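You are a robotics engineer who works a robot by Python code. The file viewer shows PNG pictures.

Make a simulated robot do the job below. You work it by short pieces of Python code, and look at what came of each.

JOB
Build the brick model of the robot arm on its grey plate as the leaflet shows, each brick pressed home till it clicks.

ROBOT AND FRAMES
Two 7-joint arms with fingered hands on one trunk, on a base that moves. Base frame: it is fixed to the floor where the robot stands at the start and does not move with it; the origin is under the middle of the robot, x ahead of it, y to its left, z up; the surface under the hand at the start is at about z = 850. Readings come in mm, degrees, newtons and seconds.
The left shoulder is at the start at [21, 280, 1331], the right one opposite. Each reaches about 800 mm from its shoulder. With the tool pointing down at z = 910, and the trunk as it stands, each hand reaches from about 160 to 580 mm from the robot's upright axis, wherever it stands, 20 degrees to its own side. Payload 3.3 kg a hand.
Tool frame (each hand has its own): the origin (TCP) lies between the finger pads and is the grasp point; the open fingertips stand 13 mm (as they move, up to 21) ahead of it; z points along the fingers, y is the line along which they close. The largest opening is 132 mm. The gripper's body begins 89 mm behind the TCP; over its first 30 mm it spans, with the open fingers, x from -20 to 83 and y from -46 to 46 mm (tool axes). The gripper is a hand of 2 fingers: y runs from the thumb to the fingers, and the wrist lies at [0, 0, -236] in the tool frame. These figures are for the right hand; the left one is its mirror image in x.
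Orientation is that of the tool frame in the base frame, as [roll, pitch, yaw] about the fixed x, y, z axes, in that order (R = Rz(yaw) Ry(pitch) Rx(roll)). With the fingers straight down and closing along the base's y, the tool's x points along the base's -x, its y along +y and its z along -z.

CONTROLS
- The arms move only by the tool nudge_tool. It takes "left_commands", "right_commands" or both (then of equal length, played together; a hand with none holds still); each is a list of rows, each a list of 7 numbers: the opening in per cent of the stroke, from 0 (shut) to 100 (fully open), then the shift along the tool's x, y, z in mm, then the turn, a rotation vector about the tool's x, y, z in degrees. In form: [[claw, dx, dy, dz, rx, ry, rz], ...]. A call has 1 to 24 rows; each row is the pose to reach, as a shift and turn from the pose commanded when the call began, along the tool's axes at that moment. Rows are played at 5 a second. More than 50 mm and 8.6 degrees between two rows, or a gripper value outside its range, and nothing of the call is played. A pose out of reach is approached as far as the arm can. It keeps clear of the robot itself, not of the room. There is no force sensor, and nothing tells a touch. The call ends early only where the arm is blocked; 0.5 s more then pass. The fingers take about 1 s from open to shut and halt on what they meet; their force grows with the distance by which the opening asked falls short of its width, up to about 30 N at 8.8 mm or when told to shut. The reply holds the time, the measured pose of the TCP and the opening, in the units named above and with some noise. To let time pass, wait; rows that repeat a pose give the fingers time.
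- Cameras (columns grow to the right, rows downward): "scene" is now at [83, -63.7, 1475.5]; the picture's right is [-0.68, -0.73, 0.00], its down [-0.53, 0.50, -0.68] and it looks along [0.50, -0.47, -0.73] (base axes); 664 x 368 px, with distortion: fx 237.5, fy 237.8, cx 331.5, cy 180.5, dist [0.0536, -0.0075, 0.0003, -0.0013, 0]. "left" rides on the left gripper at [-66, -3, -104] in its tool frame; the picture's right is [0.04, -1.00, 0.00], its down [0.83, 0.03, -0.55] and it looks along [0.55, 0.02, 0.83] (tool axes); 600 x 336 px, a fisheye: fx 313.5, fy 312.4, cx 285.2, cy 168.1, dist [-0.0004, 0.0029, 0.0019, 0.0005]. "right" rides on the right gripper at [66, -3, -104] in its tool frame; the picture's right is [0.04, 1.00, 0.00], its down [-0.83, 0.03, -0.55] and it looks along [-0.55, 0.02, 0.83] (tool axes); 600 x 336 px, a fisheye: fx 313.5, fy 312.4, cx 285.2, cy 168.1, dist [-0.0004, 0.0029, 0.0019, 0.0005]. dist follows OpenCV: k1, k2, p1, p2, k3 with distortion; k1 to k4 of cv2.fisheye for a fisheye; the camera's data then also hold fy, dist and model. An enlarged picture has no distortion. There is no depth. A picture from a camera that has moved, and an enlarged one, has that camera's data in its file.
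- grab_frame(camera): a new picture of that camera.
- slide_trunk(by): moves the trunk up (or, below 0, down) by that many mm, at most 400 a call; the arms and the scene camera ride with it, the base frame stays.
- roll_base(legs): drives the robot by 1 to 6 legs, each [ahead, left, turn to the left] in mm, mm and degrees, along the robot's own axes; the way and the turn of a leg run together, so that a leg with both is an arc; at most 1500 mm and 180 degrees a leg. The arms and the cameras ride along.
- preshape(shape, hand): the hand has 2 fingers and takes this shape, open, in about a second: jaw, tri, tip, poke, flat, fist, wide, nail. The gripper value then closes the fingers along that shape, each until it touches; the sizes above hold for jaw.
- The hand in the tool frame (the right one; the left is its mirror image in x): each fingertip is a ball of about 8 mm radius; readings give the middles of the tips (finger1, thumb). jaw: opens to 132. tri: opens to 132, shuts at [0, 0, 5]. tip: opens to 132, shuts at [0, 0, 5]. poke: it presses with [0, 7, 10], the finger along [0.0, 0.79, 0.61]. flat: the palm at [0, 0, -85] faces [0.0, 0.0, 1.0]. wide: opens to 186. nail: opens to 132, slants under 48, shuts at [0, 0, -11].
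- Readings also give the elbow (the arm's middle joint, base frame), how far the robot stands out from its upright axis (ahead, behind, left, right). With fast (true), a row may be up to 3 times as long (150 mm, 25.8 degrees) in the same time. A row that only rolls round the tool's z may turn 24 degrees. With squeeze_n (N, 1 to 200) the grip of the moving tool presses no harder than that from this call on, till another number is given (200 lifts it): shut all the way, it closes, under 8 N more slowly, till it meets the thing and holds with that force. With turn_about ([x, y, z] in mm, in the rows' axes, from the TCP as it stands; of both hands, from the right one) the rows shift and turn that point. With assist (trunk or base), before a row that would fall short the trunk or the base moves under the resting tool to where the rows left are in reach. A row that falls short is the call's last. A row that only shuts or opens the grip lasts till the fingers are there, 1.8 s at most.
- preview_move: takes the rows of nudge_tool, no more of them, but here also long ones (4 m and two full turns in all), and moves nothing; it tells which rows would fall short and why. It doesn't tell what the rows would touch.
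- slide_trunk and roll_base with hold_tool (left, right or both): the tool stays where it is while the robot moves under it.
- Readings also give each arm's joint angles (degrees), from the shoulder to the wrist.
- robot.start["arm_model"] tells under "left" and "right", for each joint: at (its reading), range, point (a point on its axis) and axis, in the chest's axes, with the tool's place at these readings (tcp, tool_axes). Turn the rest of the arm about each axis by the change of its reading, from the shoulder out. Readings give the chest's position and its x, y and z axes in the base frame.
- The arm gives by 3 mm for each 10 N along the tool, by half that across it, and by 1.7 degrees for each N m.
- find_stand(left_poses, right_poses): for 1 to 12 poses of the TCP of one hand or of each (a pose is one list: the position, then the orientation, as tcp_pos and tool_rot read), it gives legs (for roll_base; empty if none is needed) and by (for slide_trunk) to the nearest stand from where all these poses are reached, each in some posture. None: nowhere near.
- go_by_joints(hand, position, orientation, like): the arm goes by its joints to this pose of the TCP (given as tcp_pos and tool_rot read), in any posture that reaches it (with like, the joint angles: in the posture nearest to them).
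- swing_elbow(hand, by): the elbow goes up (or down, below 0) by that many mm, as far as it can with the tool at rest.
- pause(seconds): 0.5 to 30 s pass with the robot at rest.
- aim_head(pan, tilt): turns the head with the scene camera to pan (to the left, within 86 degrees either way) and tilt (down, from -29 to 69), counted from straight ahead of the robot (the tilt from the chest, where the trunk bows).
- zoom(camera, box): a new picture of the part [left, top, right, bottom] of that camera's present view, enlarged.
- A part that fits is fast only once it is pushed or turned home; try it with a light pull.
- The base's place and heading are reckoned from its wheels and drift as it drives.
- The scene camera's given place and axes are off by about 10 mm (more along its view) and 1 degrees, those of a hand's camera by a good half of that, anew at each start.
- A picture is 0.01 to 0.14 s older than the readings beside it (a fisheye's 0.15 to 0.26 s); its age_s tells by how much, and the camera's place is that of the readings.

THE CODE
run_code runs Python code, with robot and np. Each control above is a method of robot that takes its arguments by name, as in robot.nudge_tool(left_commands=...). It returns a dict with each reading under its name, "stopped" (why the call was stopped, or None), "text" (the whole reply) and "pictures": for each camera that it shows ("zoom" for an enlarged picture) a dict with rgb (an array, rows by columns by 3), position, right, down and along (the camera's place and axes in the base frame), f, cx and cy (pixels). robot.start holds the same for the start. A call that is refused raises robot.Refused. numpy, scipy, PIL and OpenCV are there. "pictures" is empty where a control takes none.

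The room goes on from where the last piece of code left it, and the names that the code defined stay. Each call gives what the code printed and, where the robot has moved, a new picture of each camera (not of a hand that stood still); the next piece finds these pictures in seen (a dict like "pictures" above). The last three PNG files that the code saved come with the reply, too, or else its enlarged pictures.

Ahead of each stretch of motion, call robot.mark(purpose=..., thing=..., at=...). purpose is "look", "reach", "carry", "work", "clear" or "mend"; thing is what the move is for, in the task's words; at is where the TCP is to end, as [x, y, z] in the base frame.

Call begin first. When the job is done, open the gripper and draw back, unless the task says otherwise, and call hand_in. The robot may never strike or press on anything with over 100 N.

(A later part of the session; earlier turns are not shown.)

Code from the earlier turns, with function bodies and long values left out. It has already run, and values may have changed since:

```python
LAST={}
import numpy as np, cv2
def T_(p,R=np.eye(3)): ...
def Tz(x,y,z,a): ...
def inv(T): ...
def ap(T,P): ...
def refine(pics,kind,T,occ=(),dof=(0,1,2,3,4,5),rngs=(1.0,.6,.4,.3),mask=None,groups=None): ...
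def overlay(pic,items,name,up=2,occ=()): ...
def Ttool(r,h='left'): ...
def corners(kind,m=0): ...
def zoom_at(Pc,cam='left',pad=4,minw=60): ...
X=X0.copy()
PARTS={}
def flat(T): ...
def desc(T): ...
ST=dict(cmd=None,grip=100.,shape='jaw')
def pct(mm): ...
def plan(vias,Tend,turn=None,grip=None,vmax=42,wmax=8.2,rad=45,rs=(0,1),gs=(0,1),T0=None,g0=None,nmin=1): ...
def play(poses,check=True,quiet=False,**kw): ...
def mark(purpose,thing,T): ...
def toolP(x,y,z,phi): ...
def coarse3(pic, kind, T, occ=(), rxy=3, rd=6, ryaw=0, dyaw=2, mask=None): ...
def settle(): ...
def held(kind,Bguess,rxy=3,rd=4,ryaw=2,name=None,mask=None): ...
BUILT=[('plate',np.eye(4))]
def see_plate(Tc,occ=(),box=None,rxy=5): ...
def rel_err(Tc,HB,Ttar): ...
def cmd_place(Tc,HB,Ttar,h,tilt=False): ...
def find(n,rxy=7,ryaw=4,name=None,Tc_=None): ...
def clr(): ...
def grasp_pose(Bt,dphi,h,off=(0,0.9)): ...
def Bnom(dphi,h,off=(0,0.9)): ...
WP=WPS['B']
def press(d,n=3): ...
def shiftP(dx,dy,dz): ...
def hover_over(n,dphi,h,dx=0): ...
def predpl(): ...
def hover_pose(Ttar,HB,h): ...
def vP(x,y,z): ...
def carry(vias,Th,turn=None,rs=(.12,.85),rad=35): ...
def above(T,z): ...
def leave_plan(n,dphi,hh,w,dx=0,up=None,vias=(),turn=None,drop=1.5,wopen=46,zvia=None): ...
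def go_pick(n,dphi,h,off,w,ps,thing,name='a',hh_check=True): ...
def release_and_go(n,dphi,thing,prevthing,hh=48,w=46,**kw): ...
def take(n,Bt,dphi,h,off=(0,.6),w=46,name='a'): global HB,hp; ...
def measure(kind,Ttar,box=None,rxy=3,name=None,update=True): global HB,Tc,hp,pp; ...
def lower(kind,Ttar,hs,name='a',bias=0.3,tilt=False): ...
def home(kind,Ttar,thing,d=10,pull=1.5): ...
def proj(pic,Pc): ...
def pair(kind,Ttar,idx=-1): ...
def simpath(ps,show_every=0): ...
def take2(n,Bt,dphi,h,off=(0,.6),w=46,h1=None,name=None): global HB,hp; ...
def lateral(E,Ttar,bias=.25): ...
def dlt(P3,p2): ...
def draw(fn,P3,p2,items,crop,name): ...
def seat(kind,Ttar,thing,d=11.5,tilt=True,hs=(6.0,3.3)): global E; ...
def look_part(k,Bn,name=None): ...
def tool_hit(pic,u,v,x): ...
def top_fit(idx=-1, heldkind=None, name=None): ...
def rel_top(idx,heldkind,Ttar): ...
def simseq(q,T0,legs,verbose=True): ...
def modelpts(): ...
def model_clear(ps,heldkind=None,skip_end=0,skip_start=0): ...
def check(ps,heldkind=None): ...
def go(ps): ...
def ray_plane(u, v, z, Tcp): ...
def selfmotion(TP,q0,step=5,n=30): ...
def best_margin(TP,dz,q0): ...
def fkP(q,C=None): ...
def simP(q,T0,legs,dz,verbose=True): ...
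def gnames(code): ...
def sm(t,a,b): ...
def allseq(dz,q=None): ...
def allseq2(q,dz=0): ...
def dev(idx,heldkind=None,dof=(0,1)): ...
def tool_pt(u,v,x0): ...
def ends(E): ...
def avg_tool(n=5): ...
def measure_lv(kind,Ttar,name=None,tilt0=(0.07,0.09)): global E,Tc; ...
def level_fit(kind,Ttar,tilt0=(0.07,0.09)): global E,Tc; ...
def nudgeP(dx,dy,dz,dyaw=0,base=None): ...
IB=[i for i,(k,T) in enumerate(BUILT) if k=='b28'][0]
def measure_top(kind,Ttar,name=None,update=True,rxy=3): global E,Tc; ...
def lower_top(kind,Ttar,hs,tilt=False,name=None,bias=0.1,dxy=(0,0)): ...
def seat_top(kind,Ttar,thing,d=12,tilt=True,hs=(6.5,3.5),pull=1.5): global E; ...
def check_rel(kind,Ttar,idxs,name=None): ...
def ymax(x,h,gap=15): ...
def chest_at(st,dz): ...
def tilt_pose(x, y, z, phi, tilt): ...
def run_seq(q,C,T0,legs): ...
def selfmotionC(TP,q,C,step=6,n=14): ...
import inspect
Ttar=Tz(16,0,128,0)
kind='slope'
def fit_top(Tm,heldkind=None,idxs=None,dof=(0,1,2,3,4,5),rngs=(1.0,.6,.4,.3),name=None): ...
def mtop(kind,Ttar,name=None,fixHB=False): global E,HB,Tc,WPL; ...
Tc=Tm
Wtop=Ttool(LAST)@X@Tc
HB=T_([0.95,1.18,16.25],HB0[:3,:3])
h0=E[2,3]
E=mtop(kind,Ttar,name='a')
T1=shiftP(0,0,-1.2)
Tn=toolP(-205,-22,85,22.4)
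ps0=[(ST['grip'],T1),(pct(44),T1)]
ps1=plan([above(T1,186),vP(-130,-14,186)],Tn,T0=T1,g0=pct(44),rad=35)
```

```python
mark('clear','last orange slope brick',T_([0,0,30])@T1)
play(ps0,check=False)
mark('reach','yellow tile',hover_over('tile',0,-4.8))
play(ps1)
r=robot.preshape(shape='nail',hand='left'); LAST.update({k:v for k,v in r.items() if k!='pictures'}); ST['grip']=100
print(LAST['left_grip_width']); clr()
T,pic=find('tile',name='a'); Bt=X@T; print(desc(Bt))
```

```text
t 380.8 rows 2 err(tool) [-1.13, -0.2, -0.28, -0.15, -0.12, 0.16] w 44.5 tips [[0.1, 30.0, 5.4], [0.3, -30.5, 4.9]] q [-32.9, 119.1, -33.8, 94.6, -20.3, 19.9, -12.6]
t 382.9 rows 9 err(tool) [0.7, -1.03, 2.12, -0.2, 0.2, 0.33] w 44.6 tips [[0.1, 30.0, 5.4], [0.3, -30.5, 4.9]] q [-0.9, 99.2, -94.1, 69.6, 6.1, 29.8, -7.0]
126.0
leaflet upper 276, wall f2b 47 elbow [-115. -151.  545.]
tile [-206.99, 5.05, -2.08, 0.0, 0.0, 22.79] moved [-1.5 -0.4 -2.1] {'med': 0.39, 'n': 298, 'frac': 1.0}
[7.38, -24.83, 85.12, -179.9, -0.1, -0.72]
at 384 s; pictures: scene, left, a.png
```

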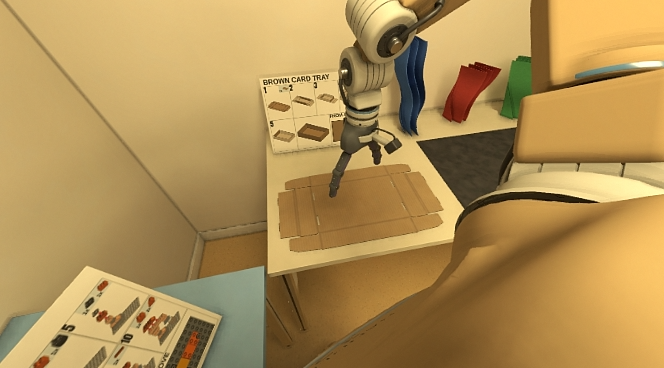

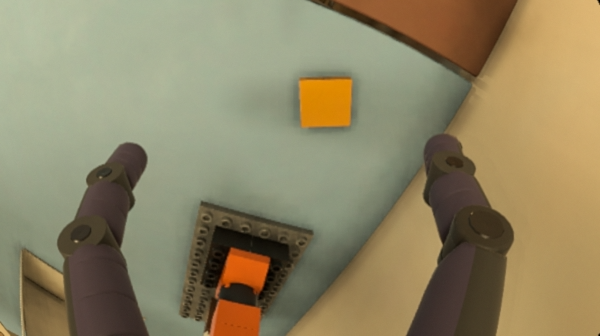

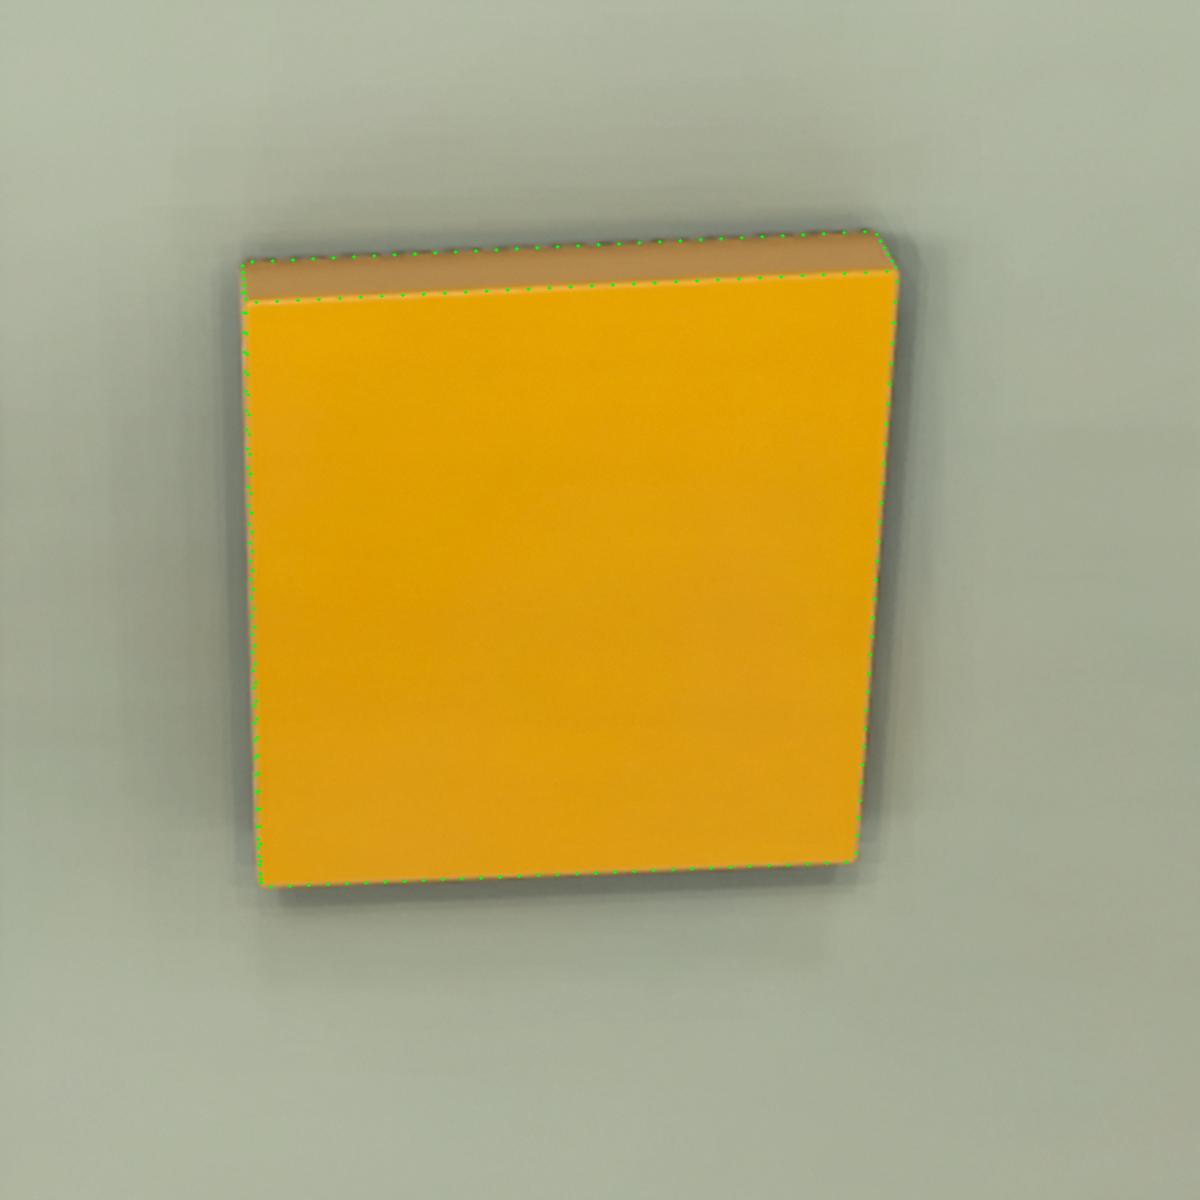

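```python
Th=grasp_pose(Bt,0,14,(0,-.2))
ps=plan([np.r_[(ST['cmd'][:2,3]*.6+Th[:2,3]*.4),Th[2,3]+42],above(Th,34)],Th,grip=pct(42),gs=(0,.45),vmax=18,rad=15)
for g,T in ps: print(round(g),np.round((inv(WP)@T)[:3,3]).tolist(),end=' ')
print(); go(ps)
Bt=look_part('tile',Bnom(0,14,(0,-.2)),name='a')
```

```text
78 [-205.0, -20.0, 79.0] 57 [-206.0, -16.0, 68.0] 35 [-206.0, -10.0, 55.0] 32 [-207.0, -2.0, 42.0] 32 [-207.0, 3.0, 29.0] 32 [-208.0, 4.0, 19.0] 32 [-208.0, 4.0, 14.0] 
t 385.7 rows 7 err(tool) [1.4, -1.4, 1.0, 0.0, 0.0, -0.04] w 45.3 tips [[-0.1, 26.8, -10.7], [-0.3, -31.6, -7.8]] q [-0.2, 79.7, -92.0, 40.8, 3.0, 38.8, -6.1]
leaflet upper 228, wall f2 37 elbow [-108. -158.  443.]
in tool [1.18, 0.95, 13.48, 180.0, 0.0, 0.35] {'med': 0.22, 'n': 244, 'frac': 1.0}
at 387 s; pictures: scene, left, a.png
```

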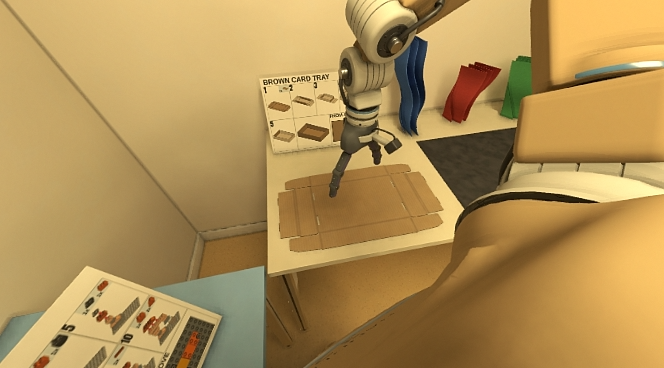

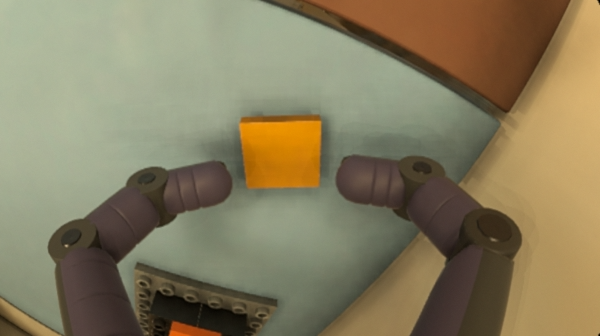

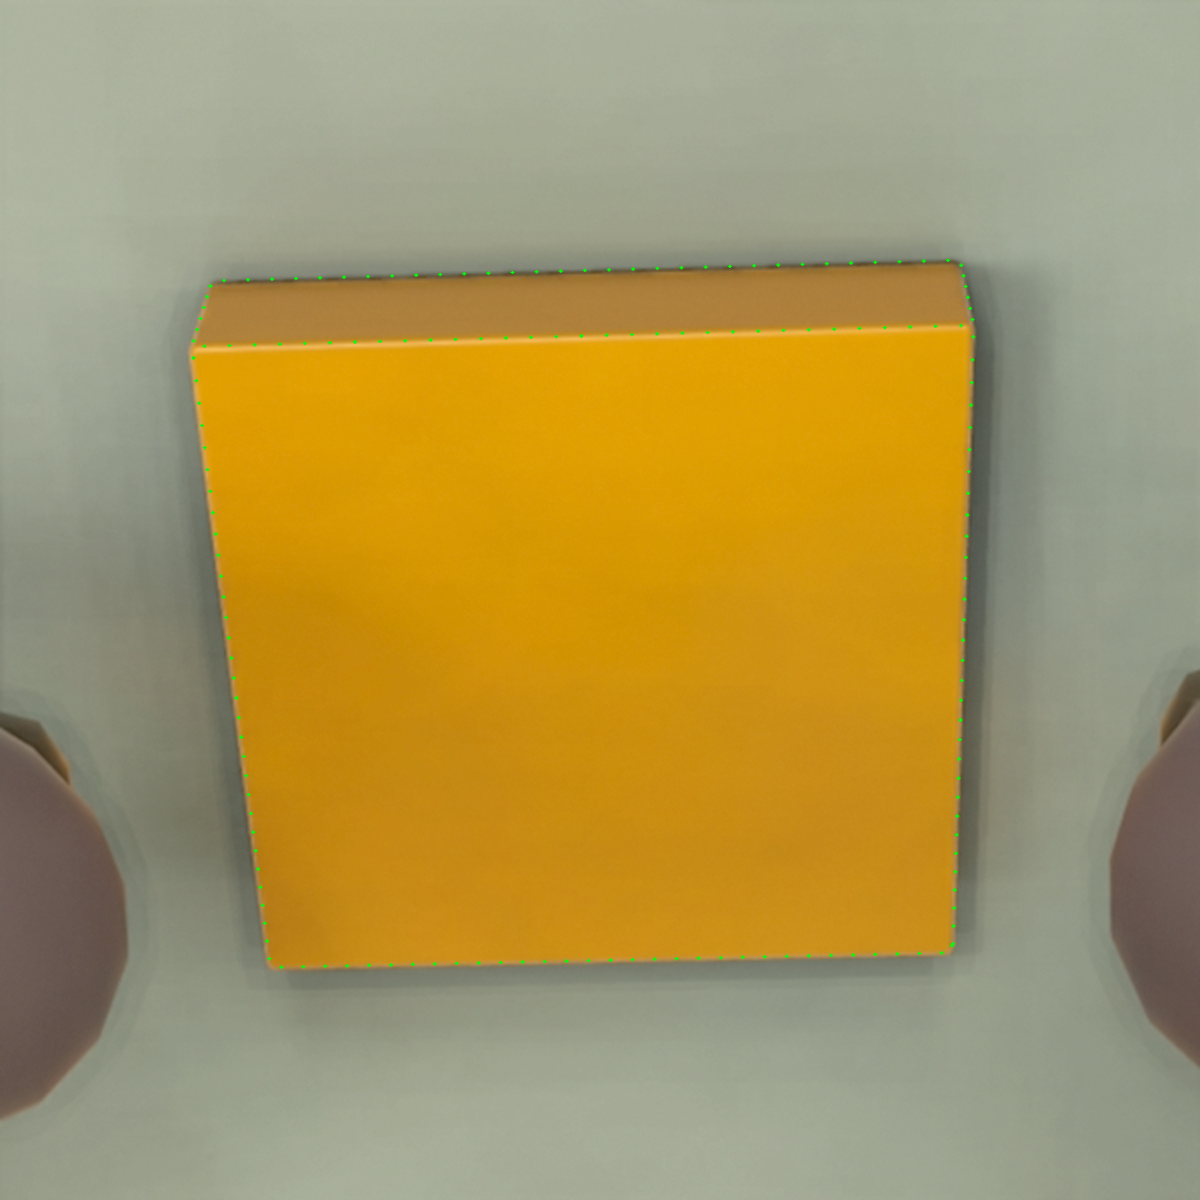

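```python
play(plan([],grasp_pose(Bt,0,-1,(0,-.2)),vmax=10)); settle()
Bt=look_part('tile',Bnom(0,-1,(0,-.2)),name='a'); print(LAST['left_grip_width'],[v for k,v in LAST.items() if 'tip' in k])
```

```text
t 387.4 rows 2 err(tool) [-1.37, -0.24, -0.39, -0.1, -0.1, 0.21] w 39.3 tips [[0.0, 28.6, -10.7], [0.0, -30.0, -11.3]] q [-0.3, 75.6, -91.8, 35.1, 2.9, 40.5, -6.5]
in tool [0.6, -0.21, -0.96, 180.0, 0.0, -0.15] {'med': 0.19, 'n': 244, 'frac': 1.0}
39.3 [[[0.0, 28.6, -10.7], [0.0, -30.0, -11.3]], [[0.3, 73.8, 4.8], [0.3, -73.9, 5.0]]]
at 388 s; pictures: scene, left, a.png
```

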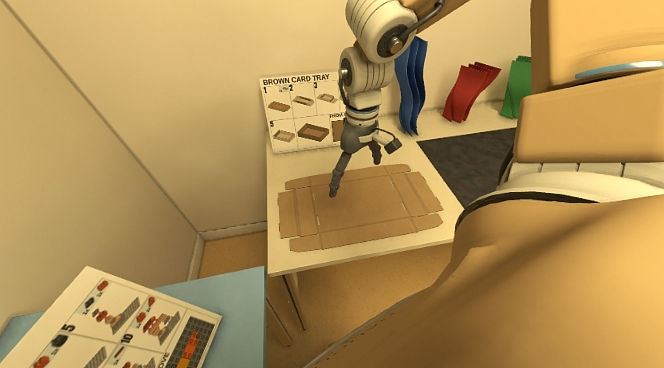

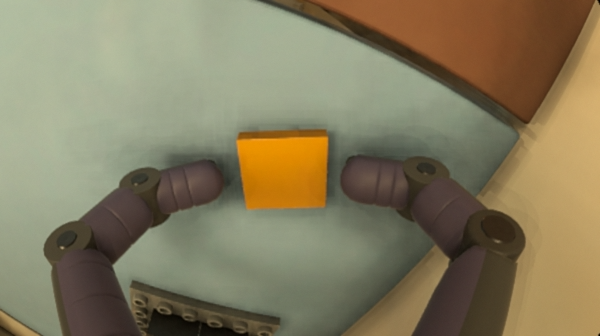

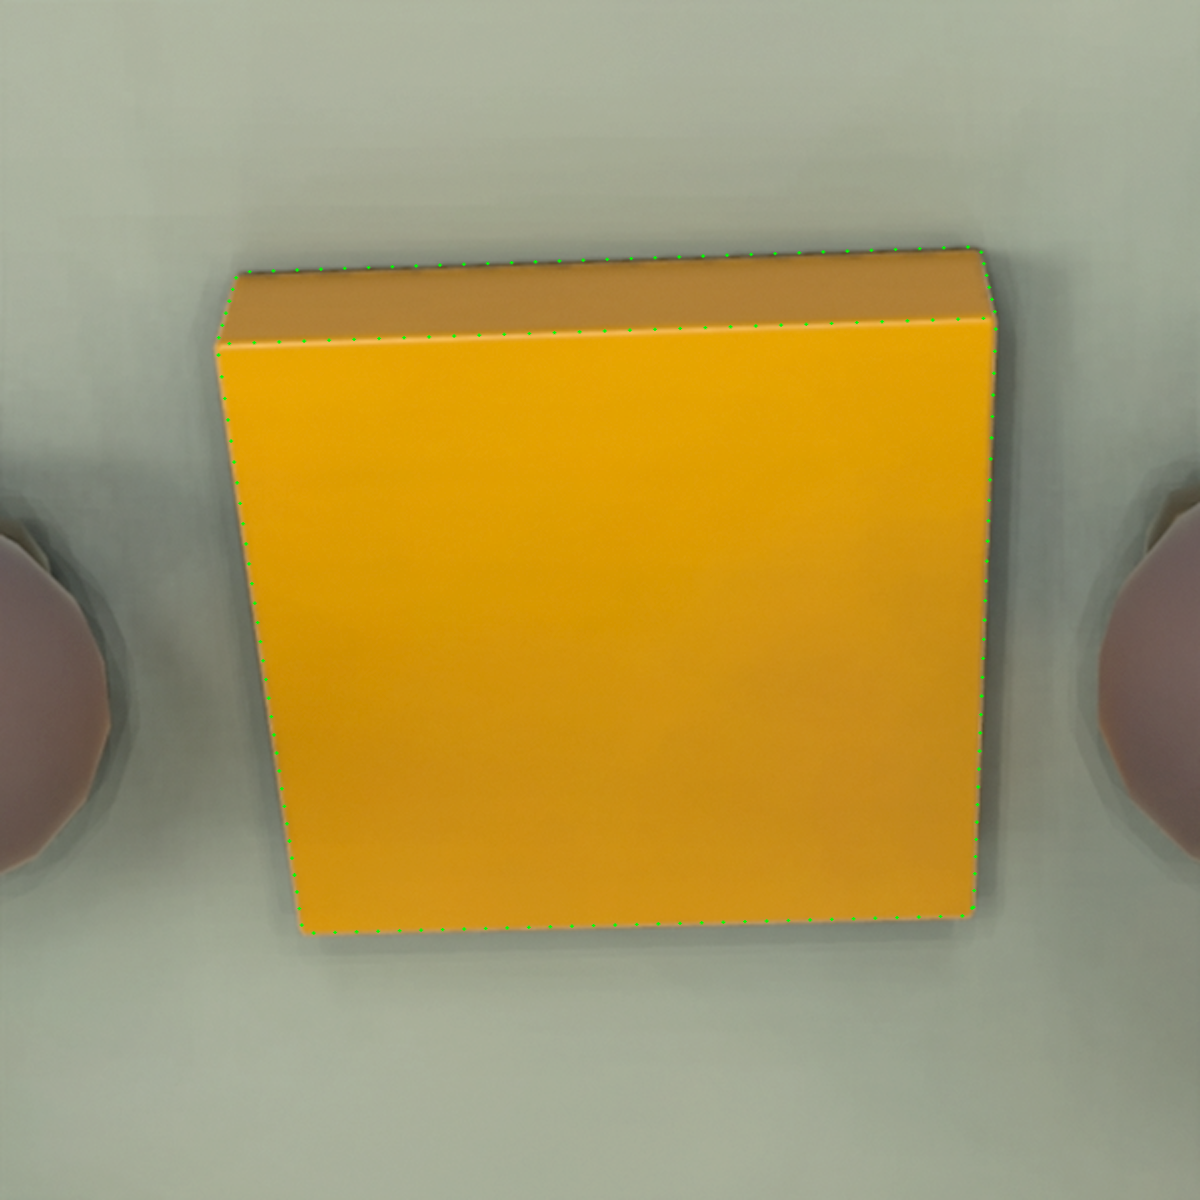

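```python
Tg=grasp_pose(Bt,0,-4.8,(0,-0.2))
play([(ST['grip'],Tg),(0,Tg)],check=False,squeeze_n=6); settle()
print(LAST['left_grip_width'],[v for k,v in LAST.items() if 'tip' in k][0])
HB,hp=held('tile',Bnom(0,-2.5,(0,-.2)),name='a')
```

```text
t 388.9 rows 2 err(tool) [-1.88, -0.03, 0.38, 0.0, -0.1, 0.36] w 30.5 tips [[0.5, 22.1, -12.1], [0.8, -23.9, -12.5]] q [-0.4, 74.4, -91.7, 33.3, 2.8, 41.0, -6.5]
28.1 [[0.3, 20.4, -11.9], [0.1, -23.1, -11.9]]
held in tool [0.4, 0.02, -4.63, 179.92, -0.77, 0.12] {'med': 0.31, 'n': 217, 'frac': 0.89}
at 389 s; pictures: scene, left, a.png
```

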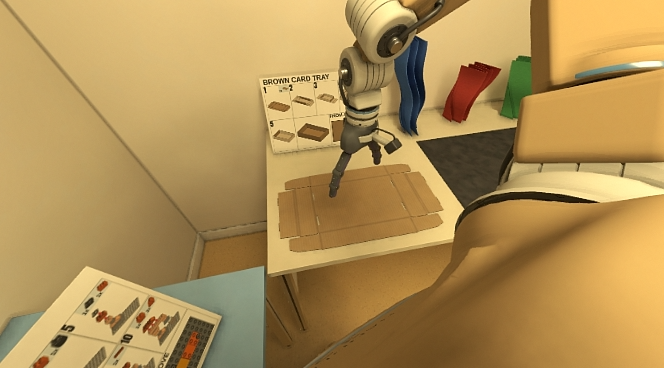

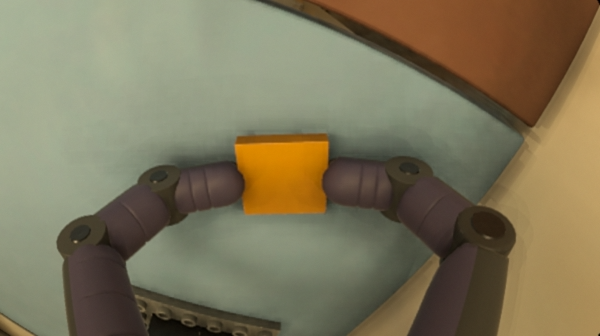

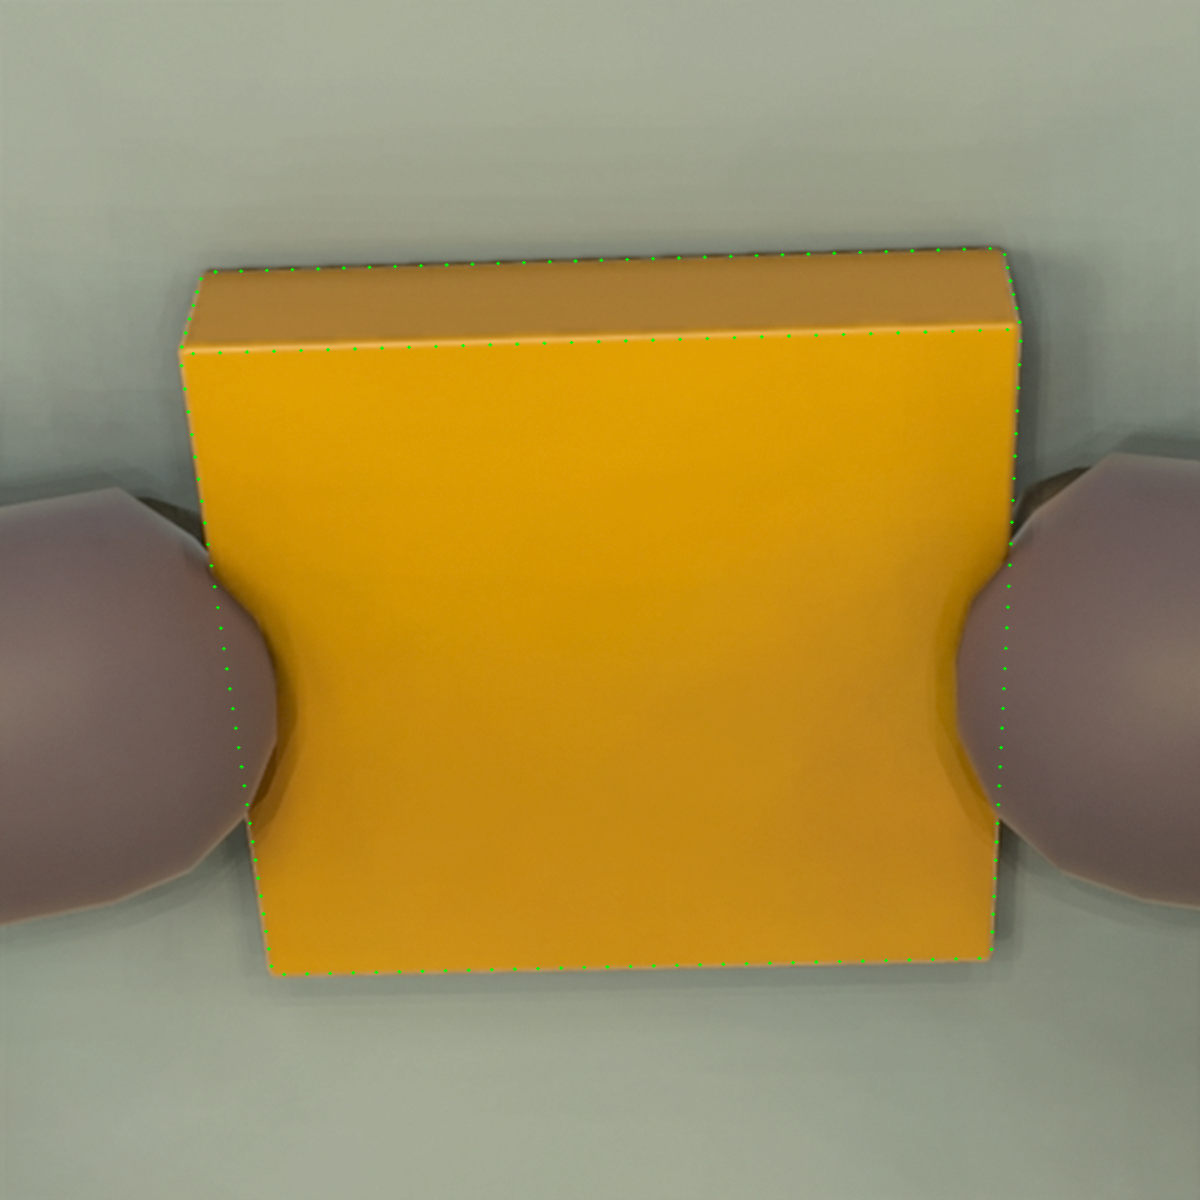

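```python
Ttar=Tz(-16,0,147.2,0); kind='tile'
mark('carry','yellow tile',hover_pose(Ttar,Bnom(0,0.3,(0,0)),3.5))
T0=ST['cmd'].copy(); play([(0,T_([0,0,d])@T0) for d in (5,12,19)],check=False); settle()
print(LAST['left_grip_width'],[v for k,v in LAST.items() if 'tip' in k][0])
HB,hp=held('tile',Bnom(0,-1.5,(0,-.2)),name='a',rd=6)
```

```text
t 390.5 rows 3 err(tool) [-1.48, -0.44, 1.18, 0.0, -0.1, 0.36] w 25.3 tips [[-0.4, 19.7, -10.6], [0.3, -21.5, -12.1]] q [0.2, 80.5, -92.1, 42.8, 2.5, 37.6, -7.0]
25.3 [[-0.4, 19.7, -10.6], [0.3, -21.5, -12.1]]
held in tool [0.39, 0.36, -0.18, -179.85, -0.81, 0.35] {'med': 0.18, 'n': 207, 'frac': 0.85}
at 391 s; pictures: scene, left, a.png
```

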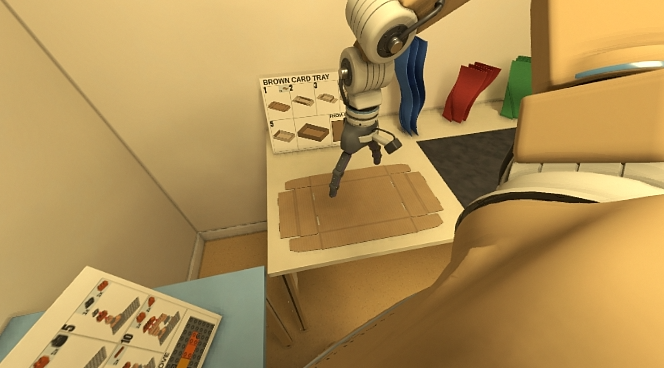

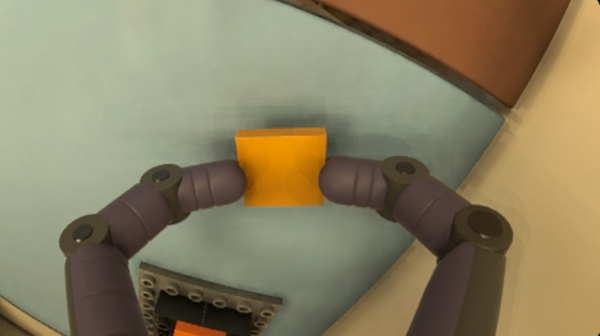

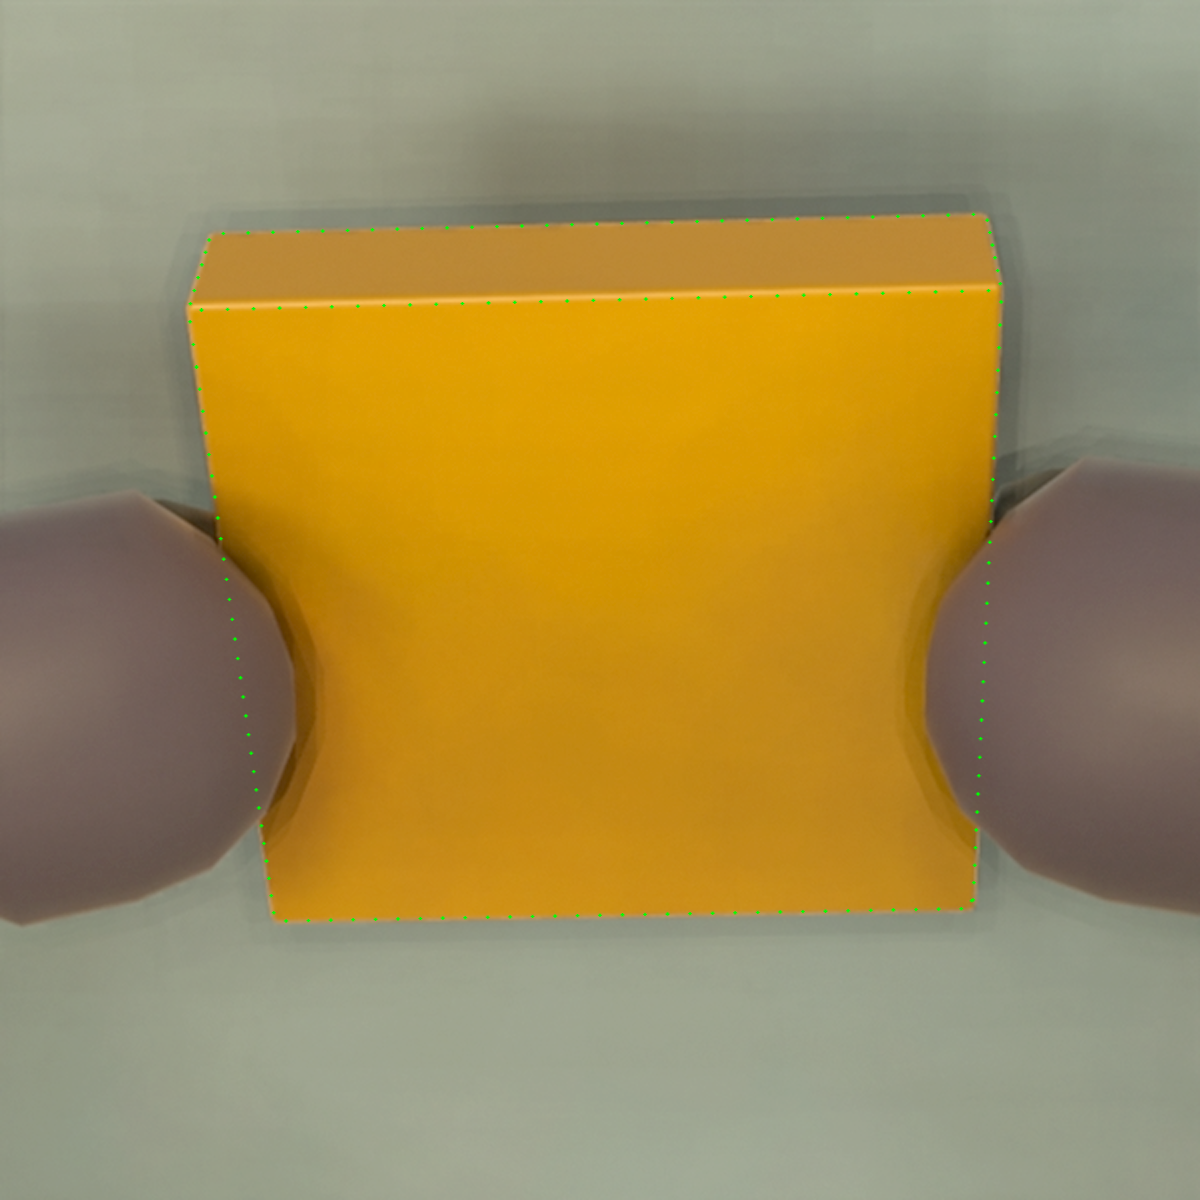

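```python
WPL=flat(Wtop); WPL[2,3]=WP[2,3]; print(desc(inv(WP)@WPL))
Th=hover_pose(Ttar,HB,13)
ps=plan([vP(-150,3,50),vP(-118,0,174),above(Th,174)],Th,vmax=24,rad=35)
check(ps,'tile')
for g,T in ps: print(round(g),np.round((inv(WP)@T)[:3,3]).tolist(),end=' ')
```

```text
[-0.29, -2.79, 0.0, 0.0, 0.0, 0.69]
rows 14 end q [9, 106, -49, 92, -50, 14, -31] maxerr 0.0 | leaflet hand 153 |  wall f2 36 | every row is in reach
model clearance: hand 85, hand 69, hand 53, hand 46, hand 51, held 50, held 45, held 37, held 27, f1b 11, f1b 7, f1b 7, f1b 2, f1b -1
0 [-197.0, 3.0, 20.0] 0 [-181.0, 3.0, 30.0] 0 [-163.0, 3.0, 45.0] 0 [-149.0, 3.0, 64.0] 0 [-141.0, 2.0, 86.0] 0 [-135.0, 2.0, 109.0] 0 [-129.0, 1.0, 132.0] 0 [-121.0, 0.0, 155.0] 0 [-103.0, -0.0, 170.0] 0 [-80.0, -1.0, 174.0] 0 [-56.0, -2.0, 174.0] 0 [-33.0, -2.0, 173.0] 0 [-18.0, -3.0, 168.0] 0 [-17.0, -3.0, 160.0]
at 391 s; pictures: scene
```

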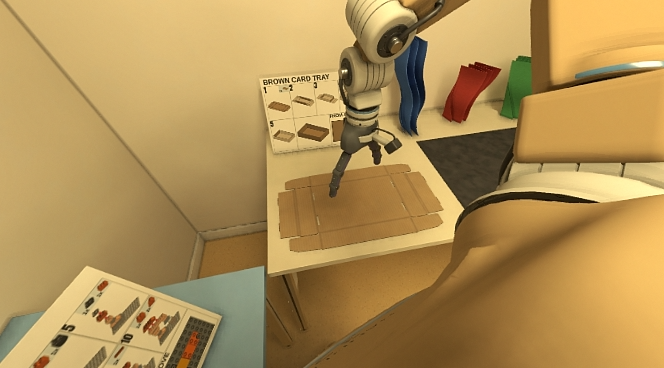

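```python
go(ps)
def mtop(kind,Ttar,name=None,fixHB=False,ref=-1,rxy=2,hdof=(0,1,2,3,4,5)):
    global Tc,HB,E,Wtop
    T=inv(Ttool(LAST)@X)@Wtop
    k,T0=BUILT[ref]; occ=[(kind,inv(X)@HB)]+[(k2,T_(T[:3,2]*-.15)@T@T2) for j,(k2,T2) in enumerate(BUILT) if j>=IB and j!=ref%len(BUILT)]
    pic=zoom_at(ap(T@T0,corners(k,4))); T=coarse3(pic,k,T@T0,occ,rxy=rxy,rd=3)@inv(T0)
    Tc,info=fit_top(T,kind,name=name)
    Wtop=Ttool(LAST)@X@Tc
    oc=[(k2,T_(Tc[:3,2]*-.15)@Tc@T2) for k2,T2 in BUILT[IB:]]
    Th_=inv(X)@HB; hp=zoom_at(ap(Th_,corners(kind,4)),minw=70); Th_=coarse3(hp,kind,Th_,oc,rxy=1.5,rd=3); Th_,i2=refine(hp,kind,Th_,oc,dof=hdof)
    if not fixHB: HB=X@Th_
    print('top',desc(inv(WP)@Wtop@T_([0,0,128])),info); print('held',desc(X@Th_),i2)
    E=rel_err(Tc,HB,Ttar); print('=== rel seat',desc(E),'(fresh held fit',desc(rel_err(Tc,X@Th_,Ttar)),')')
    if name: overlay(hp,[(kind,Th_)]+oc,name+'h',1.5)
    return E
Wtop=WPL.copy()
E=mtop(kind,Ttar,name='a',ref=16,rxy=3.5)
```

```text
t 394.2 rows 14 err(tool) [-1.16, 1.23, 2.14, -0.3, 0.2, 0.28] w 24.7 tips [[-0.4, 19.7, -10.6], [0.3, -21.5, -12.1]] q [6.6, 107.2, -50.3, 92.6, -45.9, 15.4, -30.7]
leaflet hand 157, wall f2 40 elbow [ -99. -150.  590.]
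top [-1.7, -5.19, 127.87, 0.21, -0.05, 0.67] {'med': 0.38, 'n': {15: (499, 0.97), 16: (432, 1.0), 17: (84, 0.99), 18: (118, 0.75)}}
held [0.36, 0.28, -0.09, -179.73, -0.66, 0.42] {'med': 0.35, 'n': 203, 'frac': 0.83}
=== rel seat [0.53, 1.0, 11.02, -0.14, 0.51, -0.33] (fresh held fit [0.53, 1.0, 11.02, -0.14, 0.51, -0.33] )
at 395 s; pictures: scene, left, ah.png
```

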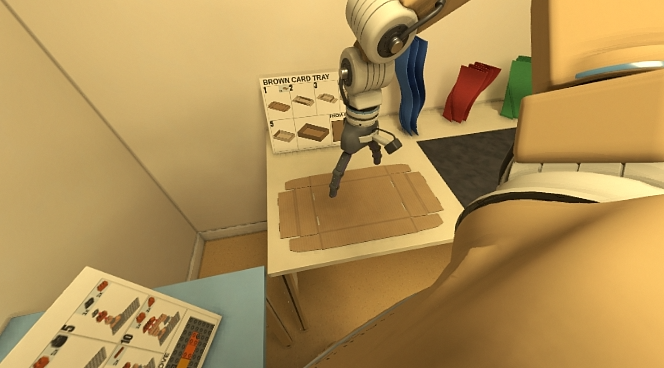

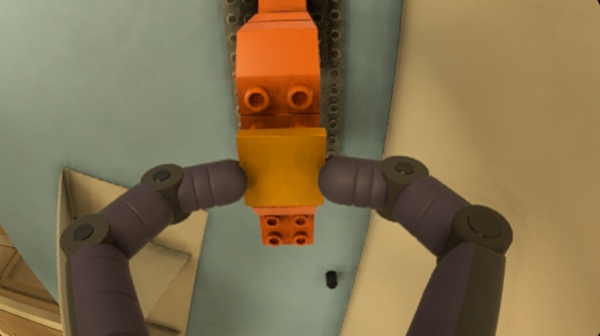

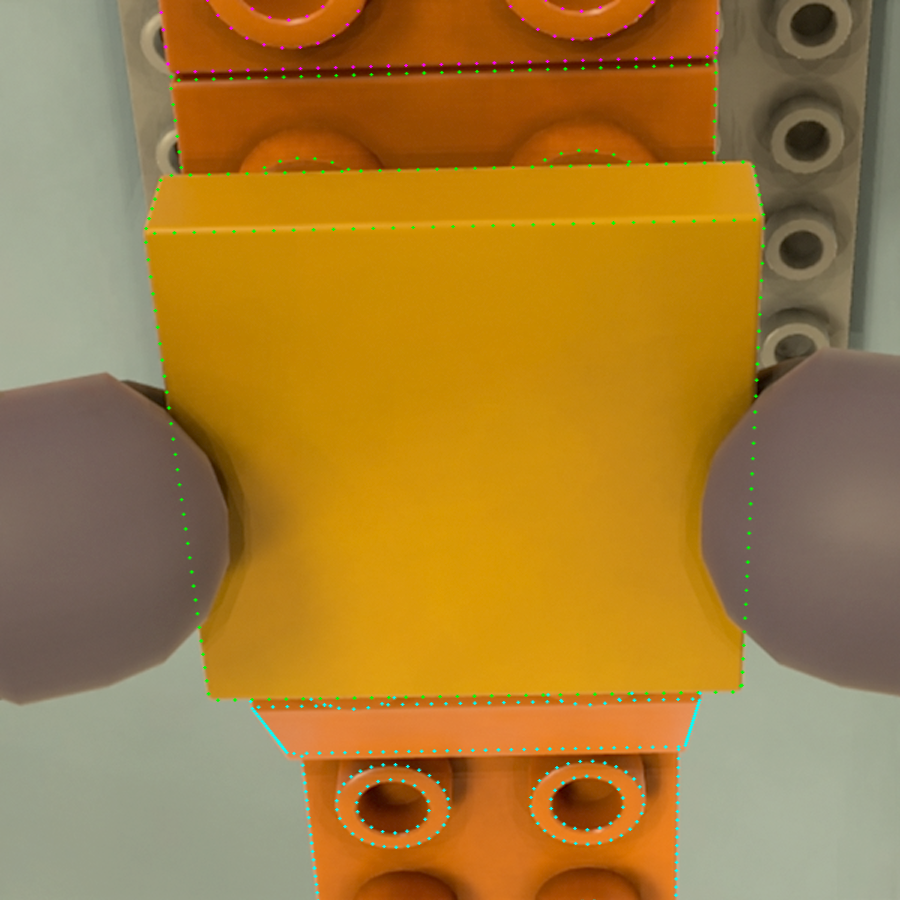

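```python
Tb=T_([0.1,0,0])@Ttar
play([(ST['grip'],cmd_place(Tc,HB,Tb,h,False)) for h in (7,4.8)],check=False); settle()
E=mtop(kind,Ttar,name='a',ref=16)
```

```text
t 395.7 rows 2 err(tool) [-0.21, 0.14, 0.52, -0.2, 0.0, 0.11] w 24.7 tips [[-0.4, 19.7, -10.6], [0.3, -21.5, -12.1]] q [6.5, 106.5, -50.5, 92.3, -45.6, 14.9, -30.3]
top [-0.96, -4.45, 128.19, 0.21, 0.13, 0.67] {'med': 0.4, 'n': {15: (499, 0.97), 16: (429, 0.99), 17: (59, 1.0), 18: (190, 0.82)}}
held [0.35, 0.27, -0.1, -179.66, -0.68, 0.42] {'med': 0.36, 'n': 203, 'frac': 0.83}
=== rel seat [0.25, 0.48, 5.85, -0.07, 0.55, 0.18] (fresh held fit [0.25, 0.48, 5.85, -0.07, 0.55, 0.18] )
at 396 s; pictures: scene, left, ah.png
```

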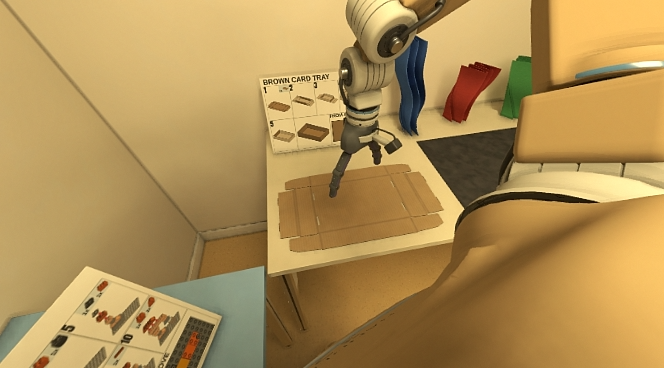

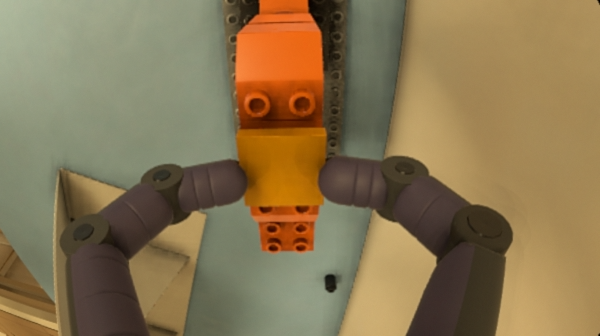

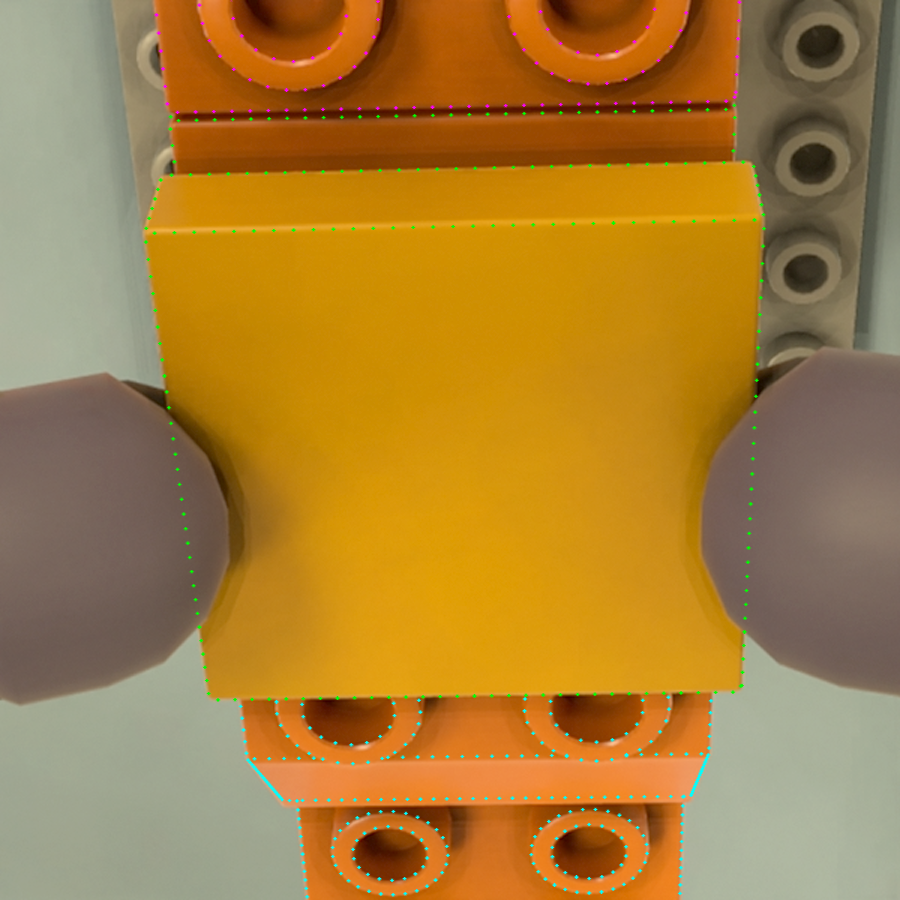

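```python
play([(ST['grip'],cmd_place(Tc,HB,Tb,h,False)) for h in (4.6,3.2)],check=False); settle()
E=mtop(kind,Ttar,name='a',ref=16)
```

```text
t 396.8 rows 2 err(tool) [-0.61, -0.11, 0.27, -0.2, 0.0, -0.07] w 24.7 tips [[-0.4, 19.7, -10.6], [0.0, -20.8, -11.4]] q [6.4, 106.2, -50.5, 92.2, -45.5, 14.7, -30.3]
top [-1.71, -4.14, 128.21, 0.19, 0.13, 0.72] {'med': 0.43, 'n': {15: (504, 0.98), 16: (432, 1.0), 17: (55, 1.0), 18: (222, 0.83)}}
held [0.66, 0.53, 0.62, -178.77, 1.37, 0.66] {'med': 0.42, 'n': 205, 'frac': 0.84}
=== rel seat [0.51, 0.0, 3.02, 0.84, -1.51, -0.1] (fresh held fit [0.51, 0.0, 3.02, 0.84, -1.51, -0.1] )
at 397 s; pictures: scene, ah.png
```

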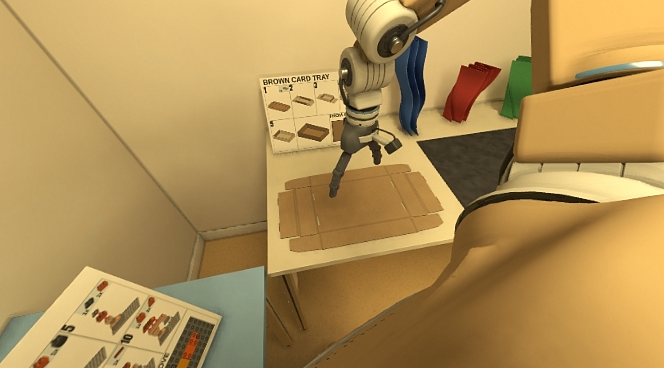

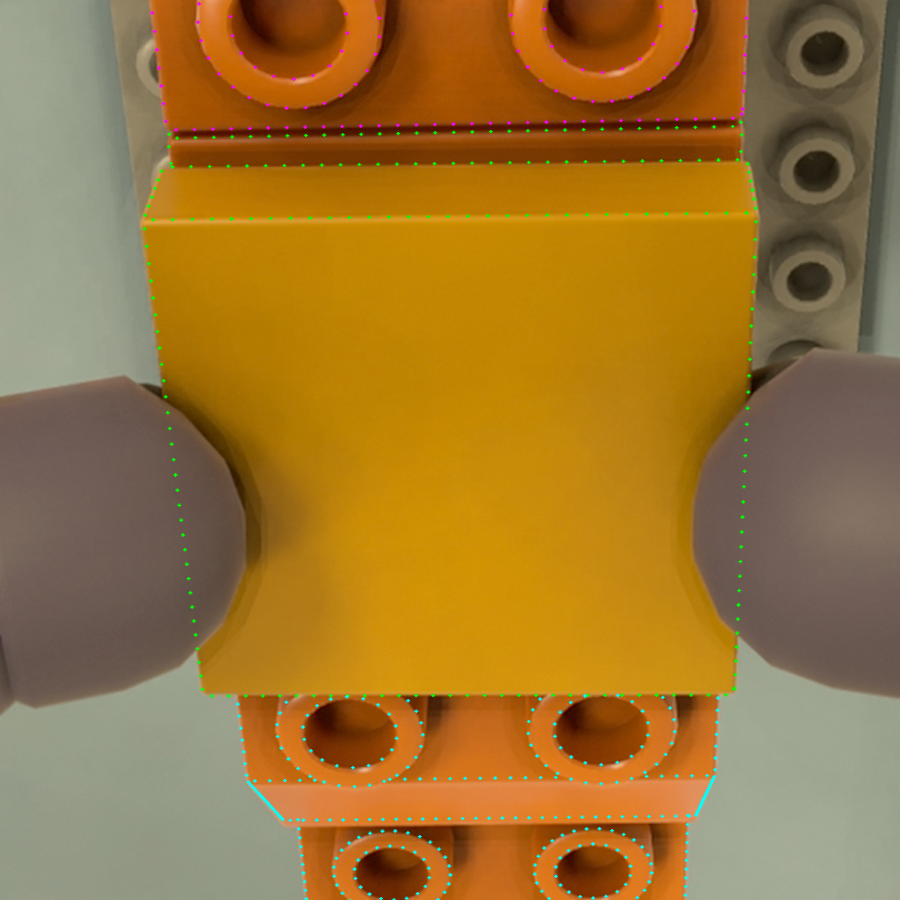

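```python
mark('work','yellow tile',hover_pose(Ttar,HB,0)); h0=E[2,3]
T0=ST['cmd'].copy(); play([(0,T_([0,0,-d])@T0) for d in (3.5,7,10.5)],check=False,squeeze_n=14); settle()
E=mtop(kind,Ttar,name='a',ref=16)
```

```text
t 398.6 rows 3 err(tool) [-0.92, -1.39, -2.63, 0.1, 0.1, 0.23] w 10.3 tips [[0.4, 5.3, -17.2], [-0.3, -14.1, -13.2]] q [5.8, 104.8, -50.2, 90.8, -45.3, 14.2, -31.3]
top [-0.59, -1.99, 123.89, 0.96, -0.24, 1.02] {'med': 0.55, 'n': {15: (160, 0.31), 16: (182, 0.47), 18: (69, 0.23)}}
held [1.69, -0.8, -0.84, 174.41, 7.42, 2.17] {'med': 0.37, 'n': 135, 'frac': 0.56}
=== rel seat [-0.38, 1.81, 2.98, -6.47, -7.31, -2.01] (fresh held fit [-0.38, 1.81, 2.98, -6.47, -7.31, -2.01] )
at 399 s; pictures: scene, left, ah.png
```

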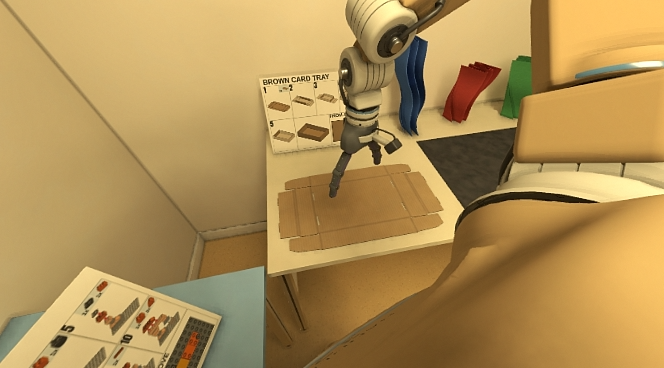

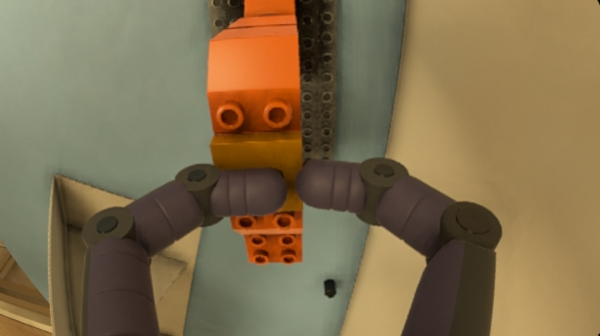

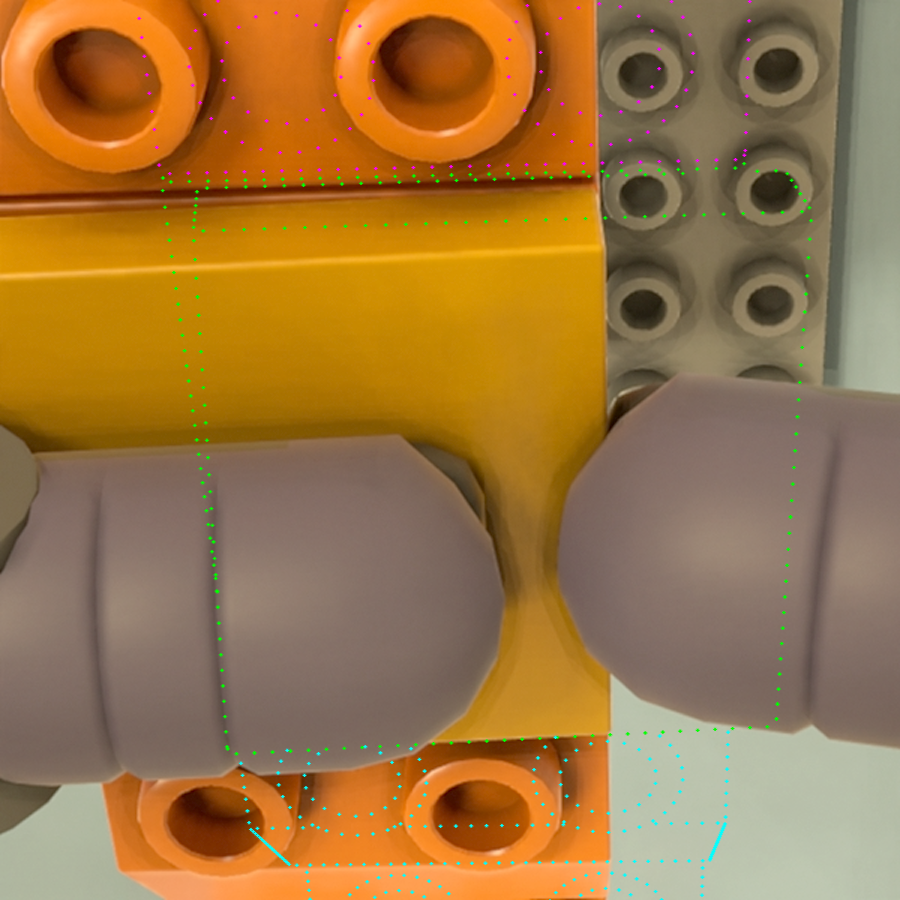

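```python
Tp=inv(Ttool(LAST)@X)@WPL@T_([-1,-9,0])
k,T0=BUILT[16]; pic=zoom_at(ap(Tp@T0,corners(k,8))); T=coarse3(pic,k,Tp@T0,(),rxy=5,rd=4.5)@inv(T0)
HB=X@T@Ttar
Tm,info=fit_top(T,'tile',idxs=[15,16,18],name='a',rngs=(1.5,1.0,.6,.4,.3)); print(info); Wm=inv(WP)@Ttool(LAST)@X@Tm
print('top',desc(Wm@T_([0,0,128])),'foot',desc(Wm))
oc=[(k2,Tm@T2) for k2,T2 in BUILT[1:]]+[('tile',Tm@Ttar)]
Tpl,ppl=see_plate(Tm,occ=oc,rxy=5); print('plate',desc(inv(WP)@Ttool(LAST)@X@Tpl)); overlay(ppl,[('plate',Tpl)]+oc,'b',1.5)
print(LAST['left_grip_width'],[v for k,v in LAST.items() if 'tip' in k][0],desc(inv(ST['cmd'])@Ttool(LAST)))
print('model in tool',desc(X@Tm@Ttar))
```

```text
{'med': 0.42, 'n': {15: (510, 0.99), 16: (438, 1.0), 18: (254, 0.82)}}
top [-2.47, -9.97, 129.08, 0.58, 0.06, 1.27] foot [-2.64, -8.68, 1.08, 0.58, 0.06, 1.27]
plate {'med': 0.21, 'n': 595, 'frac': 0.81} f 860.9
plate [-2.81, -9.09, 1.12, 0.4, 0.28, 1.24]
9.1 [[0.4, 5.3, -17.2], [0.1, -14.1, -12.6]] [-1.46, -2.47, -4.53, 0.1, 0.1, 0.13]
model in tool [0.17, 8.84, -3.13, -179.52, -0.16, -0.21]
at 399 s; pictures: a.png, b.png
```

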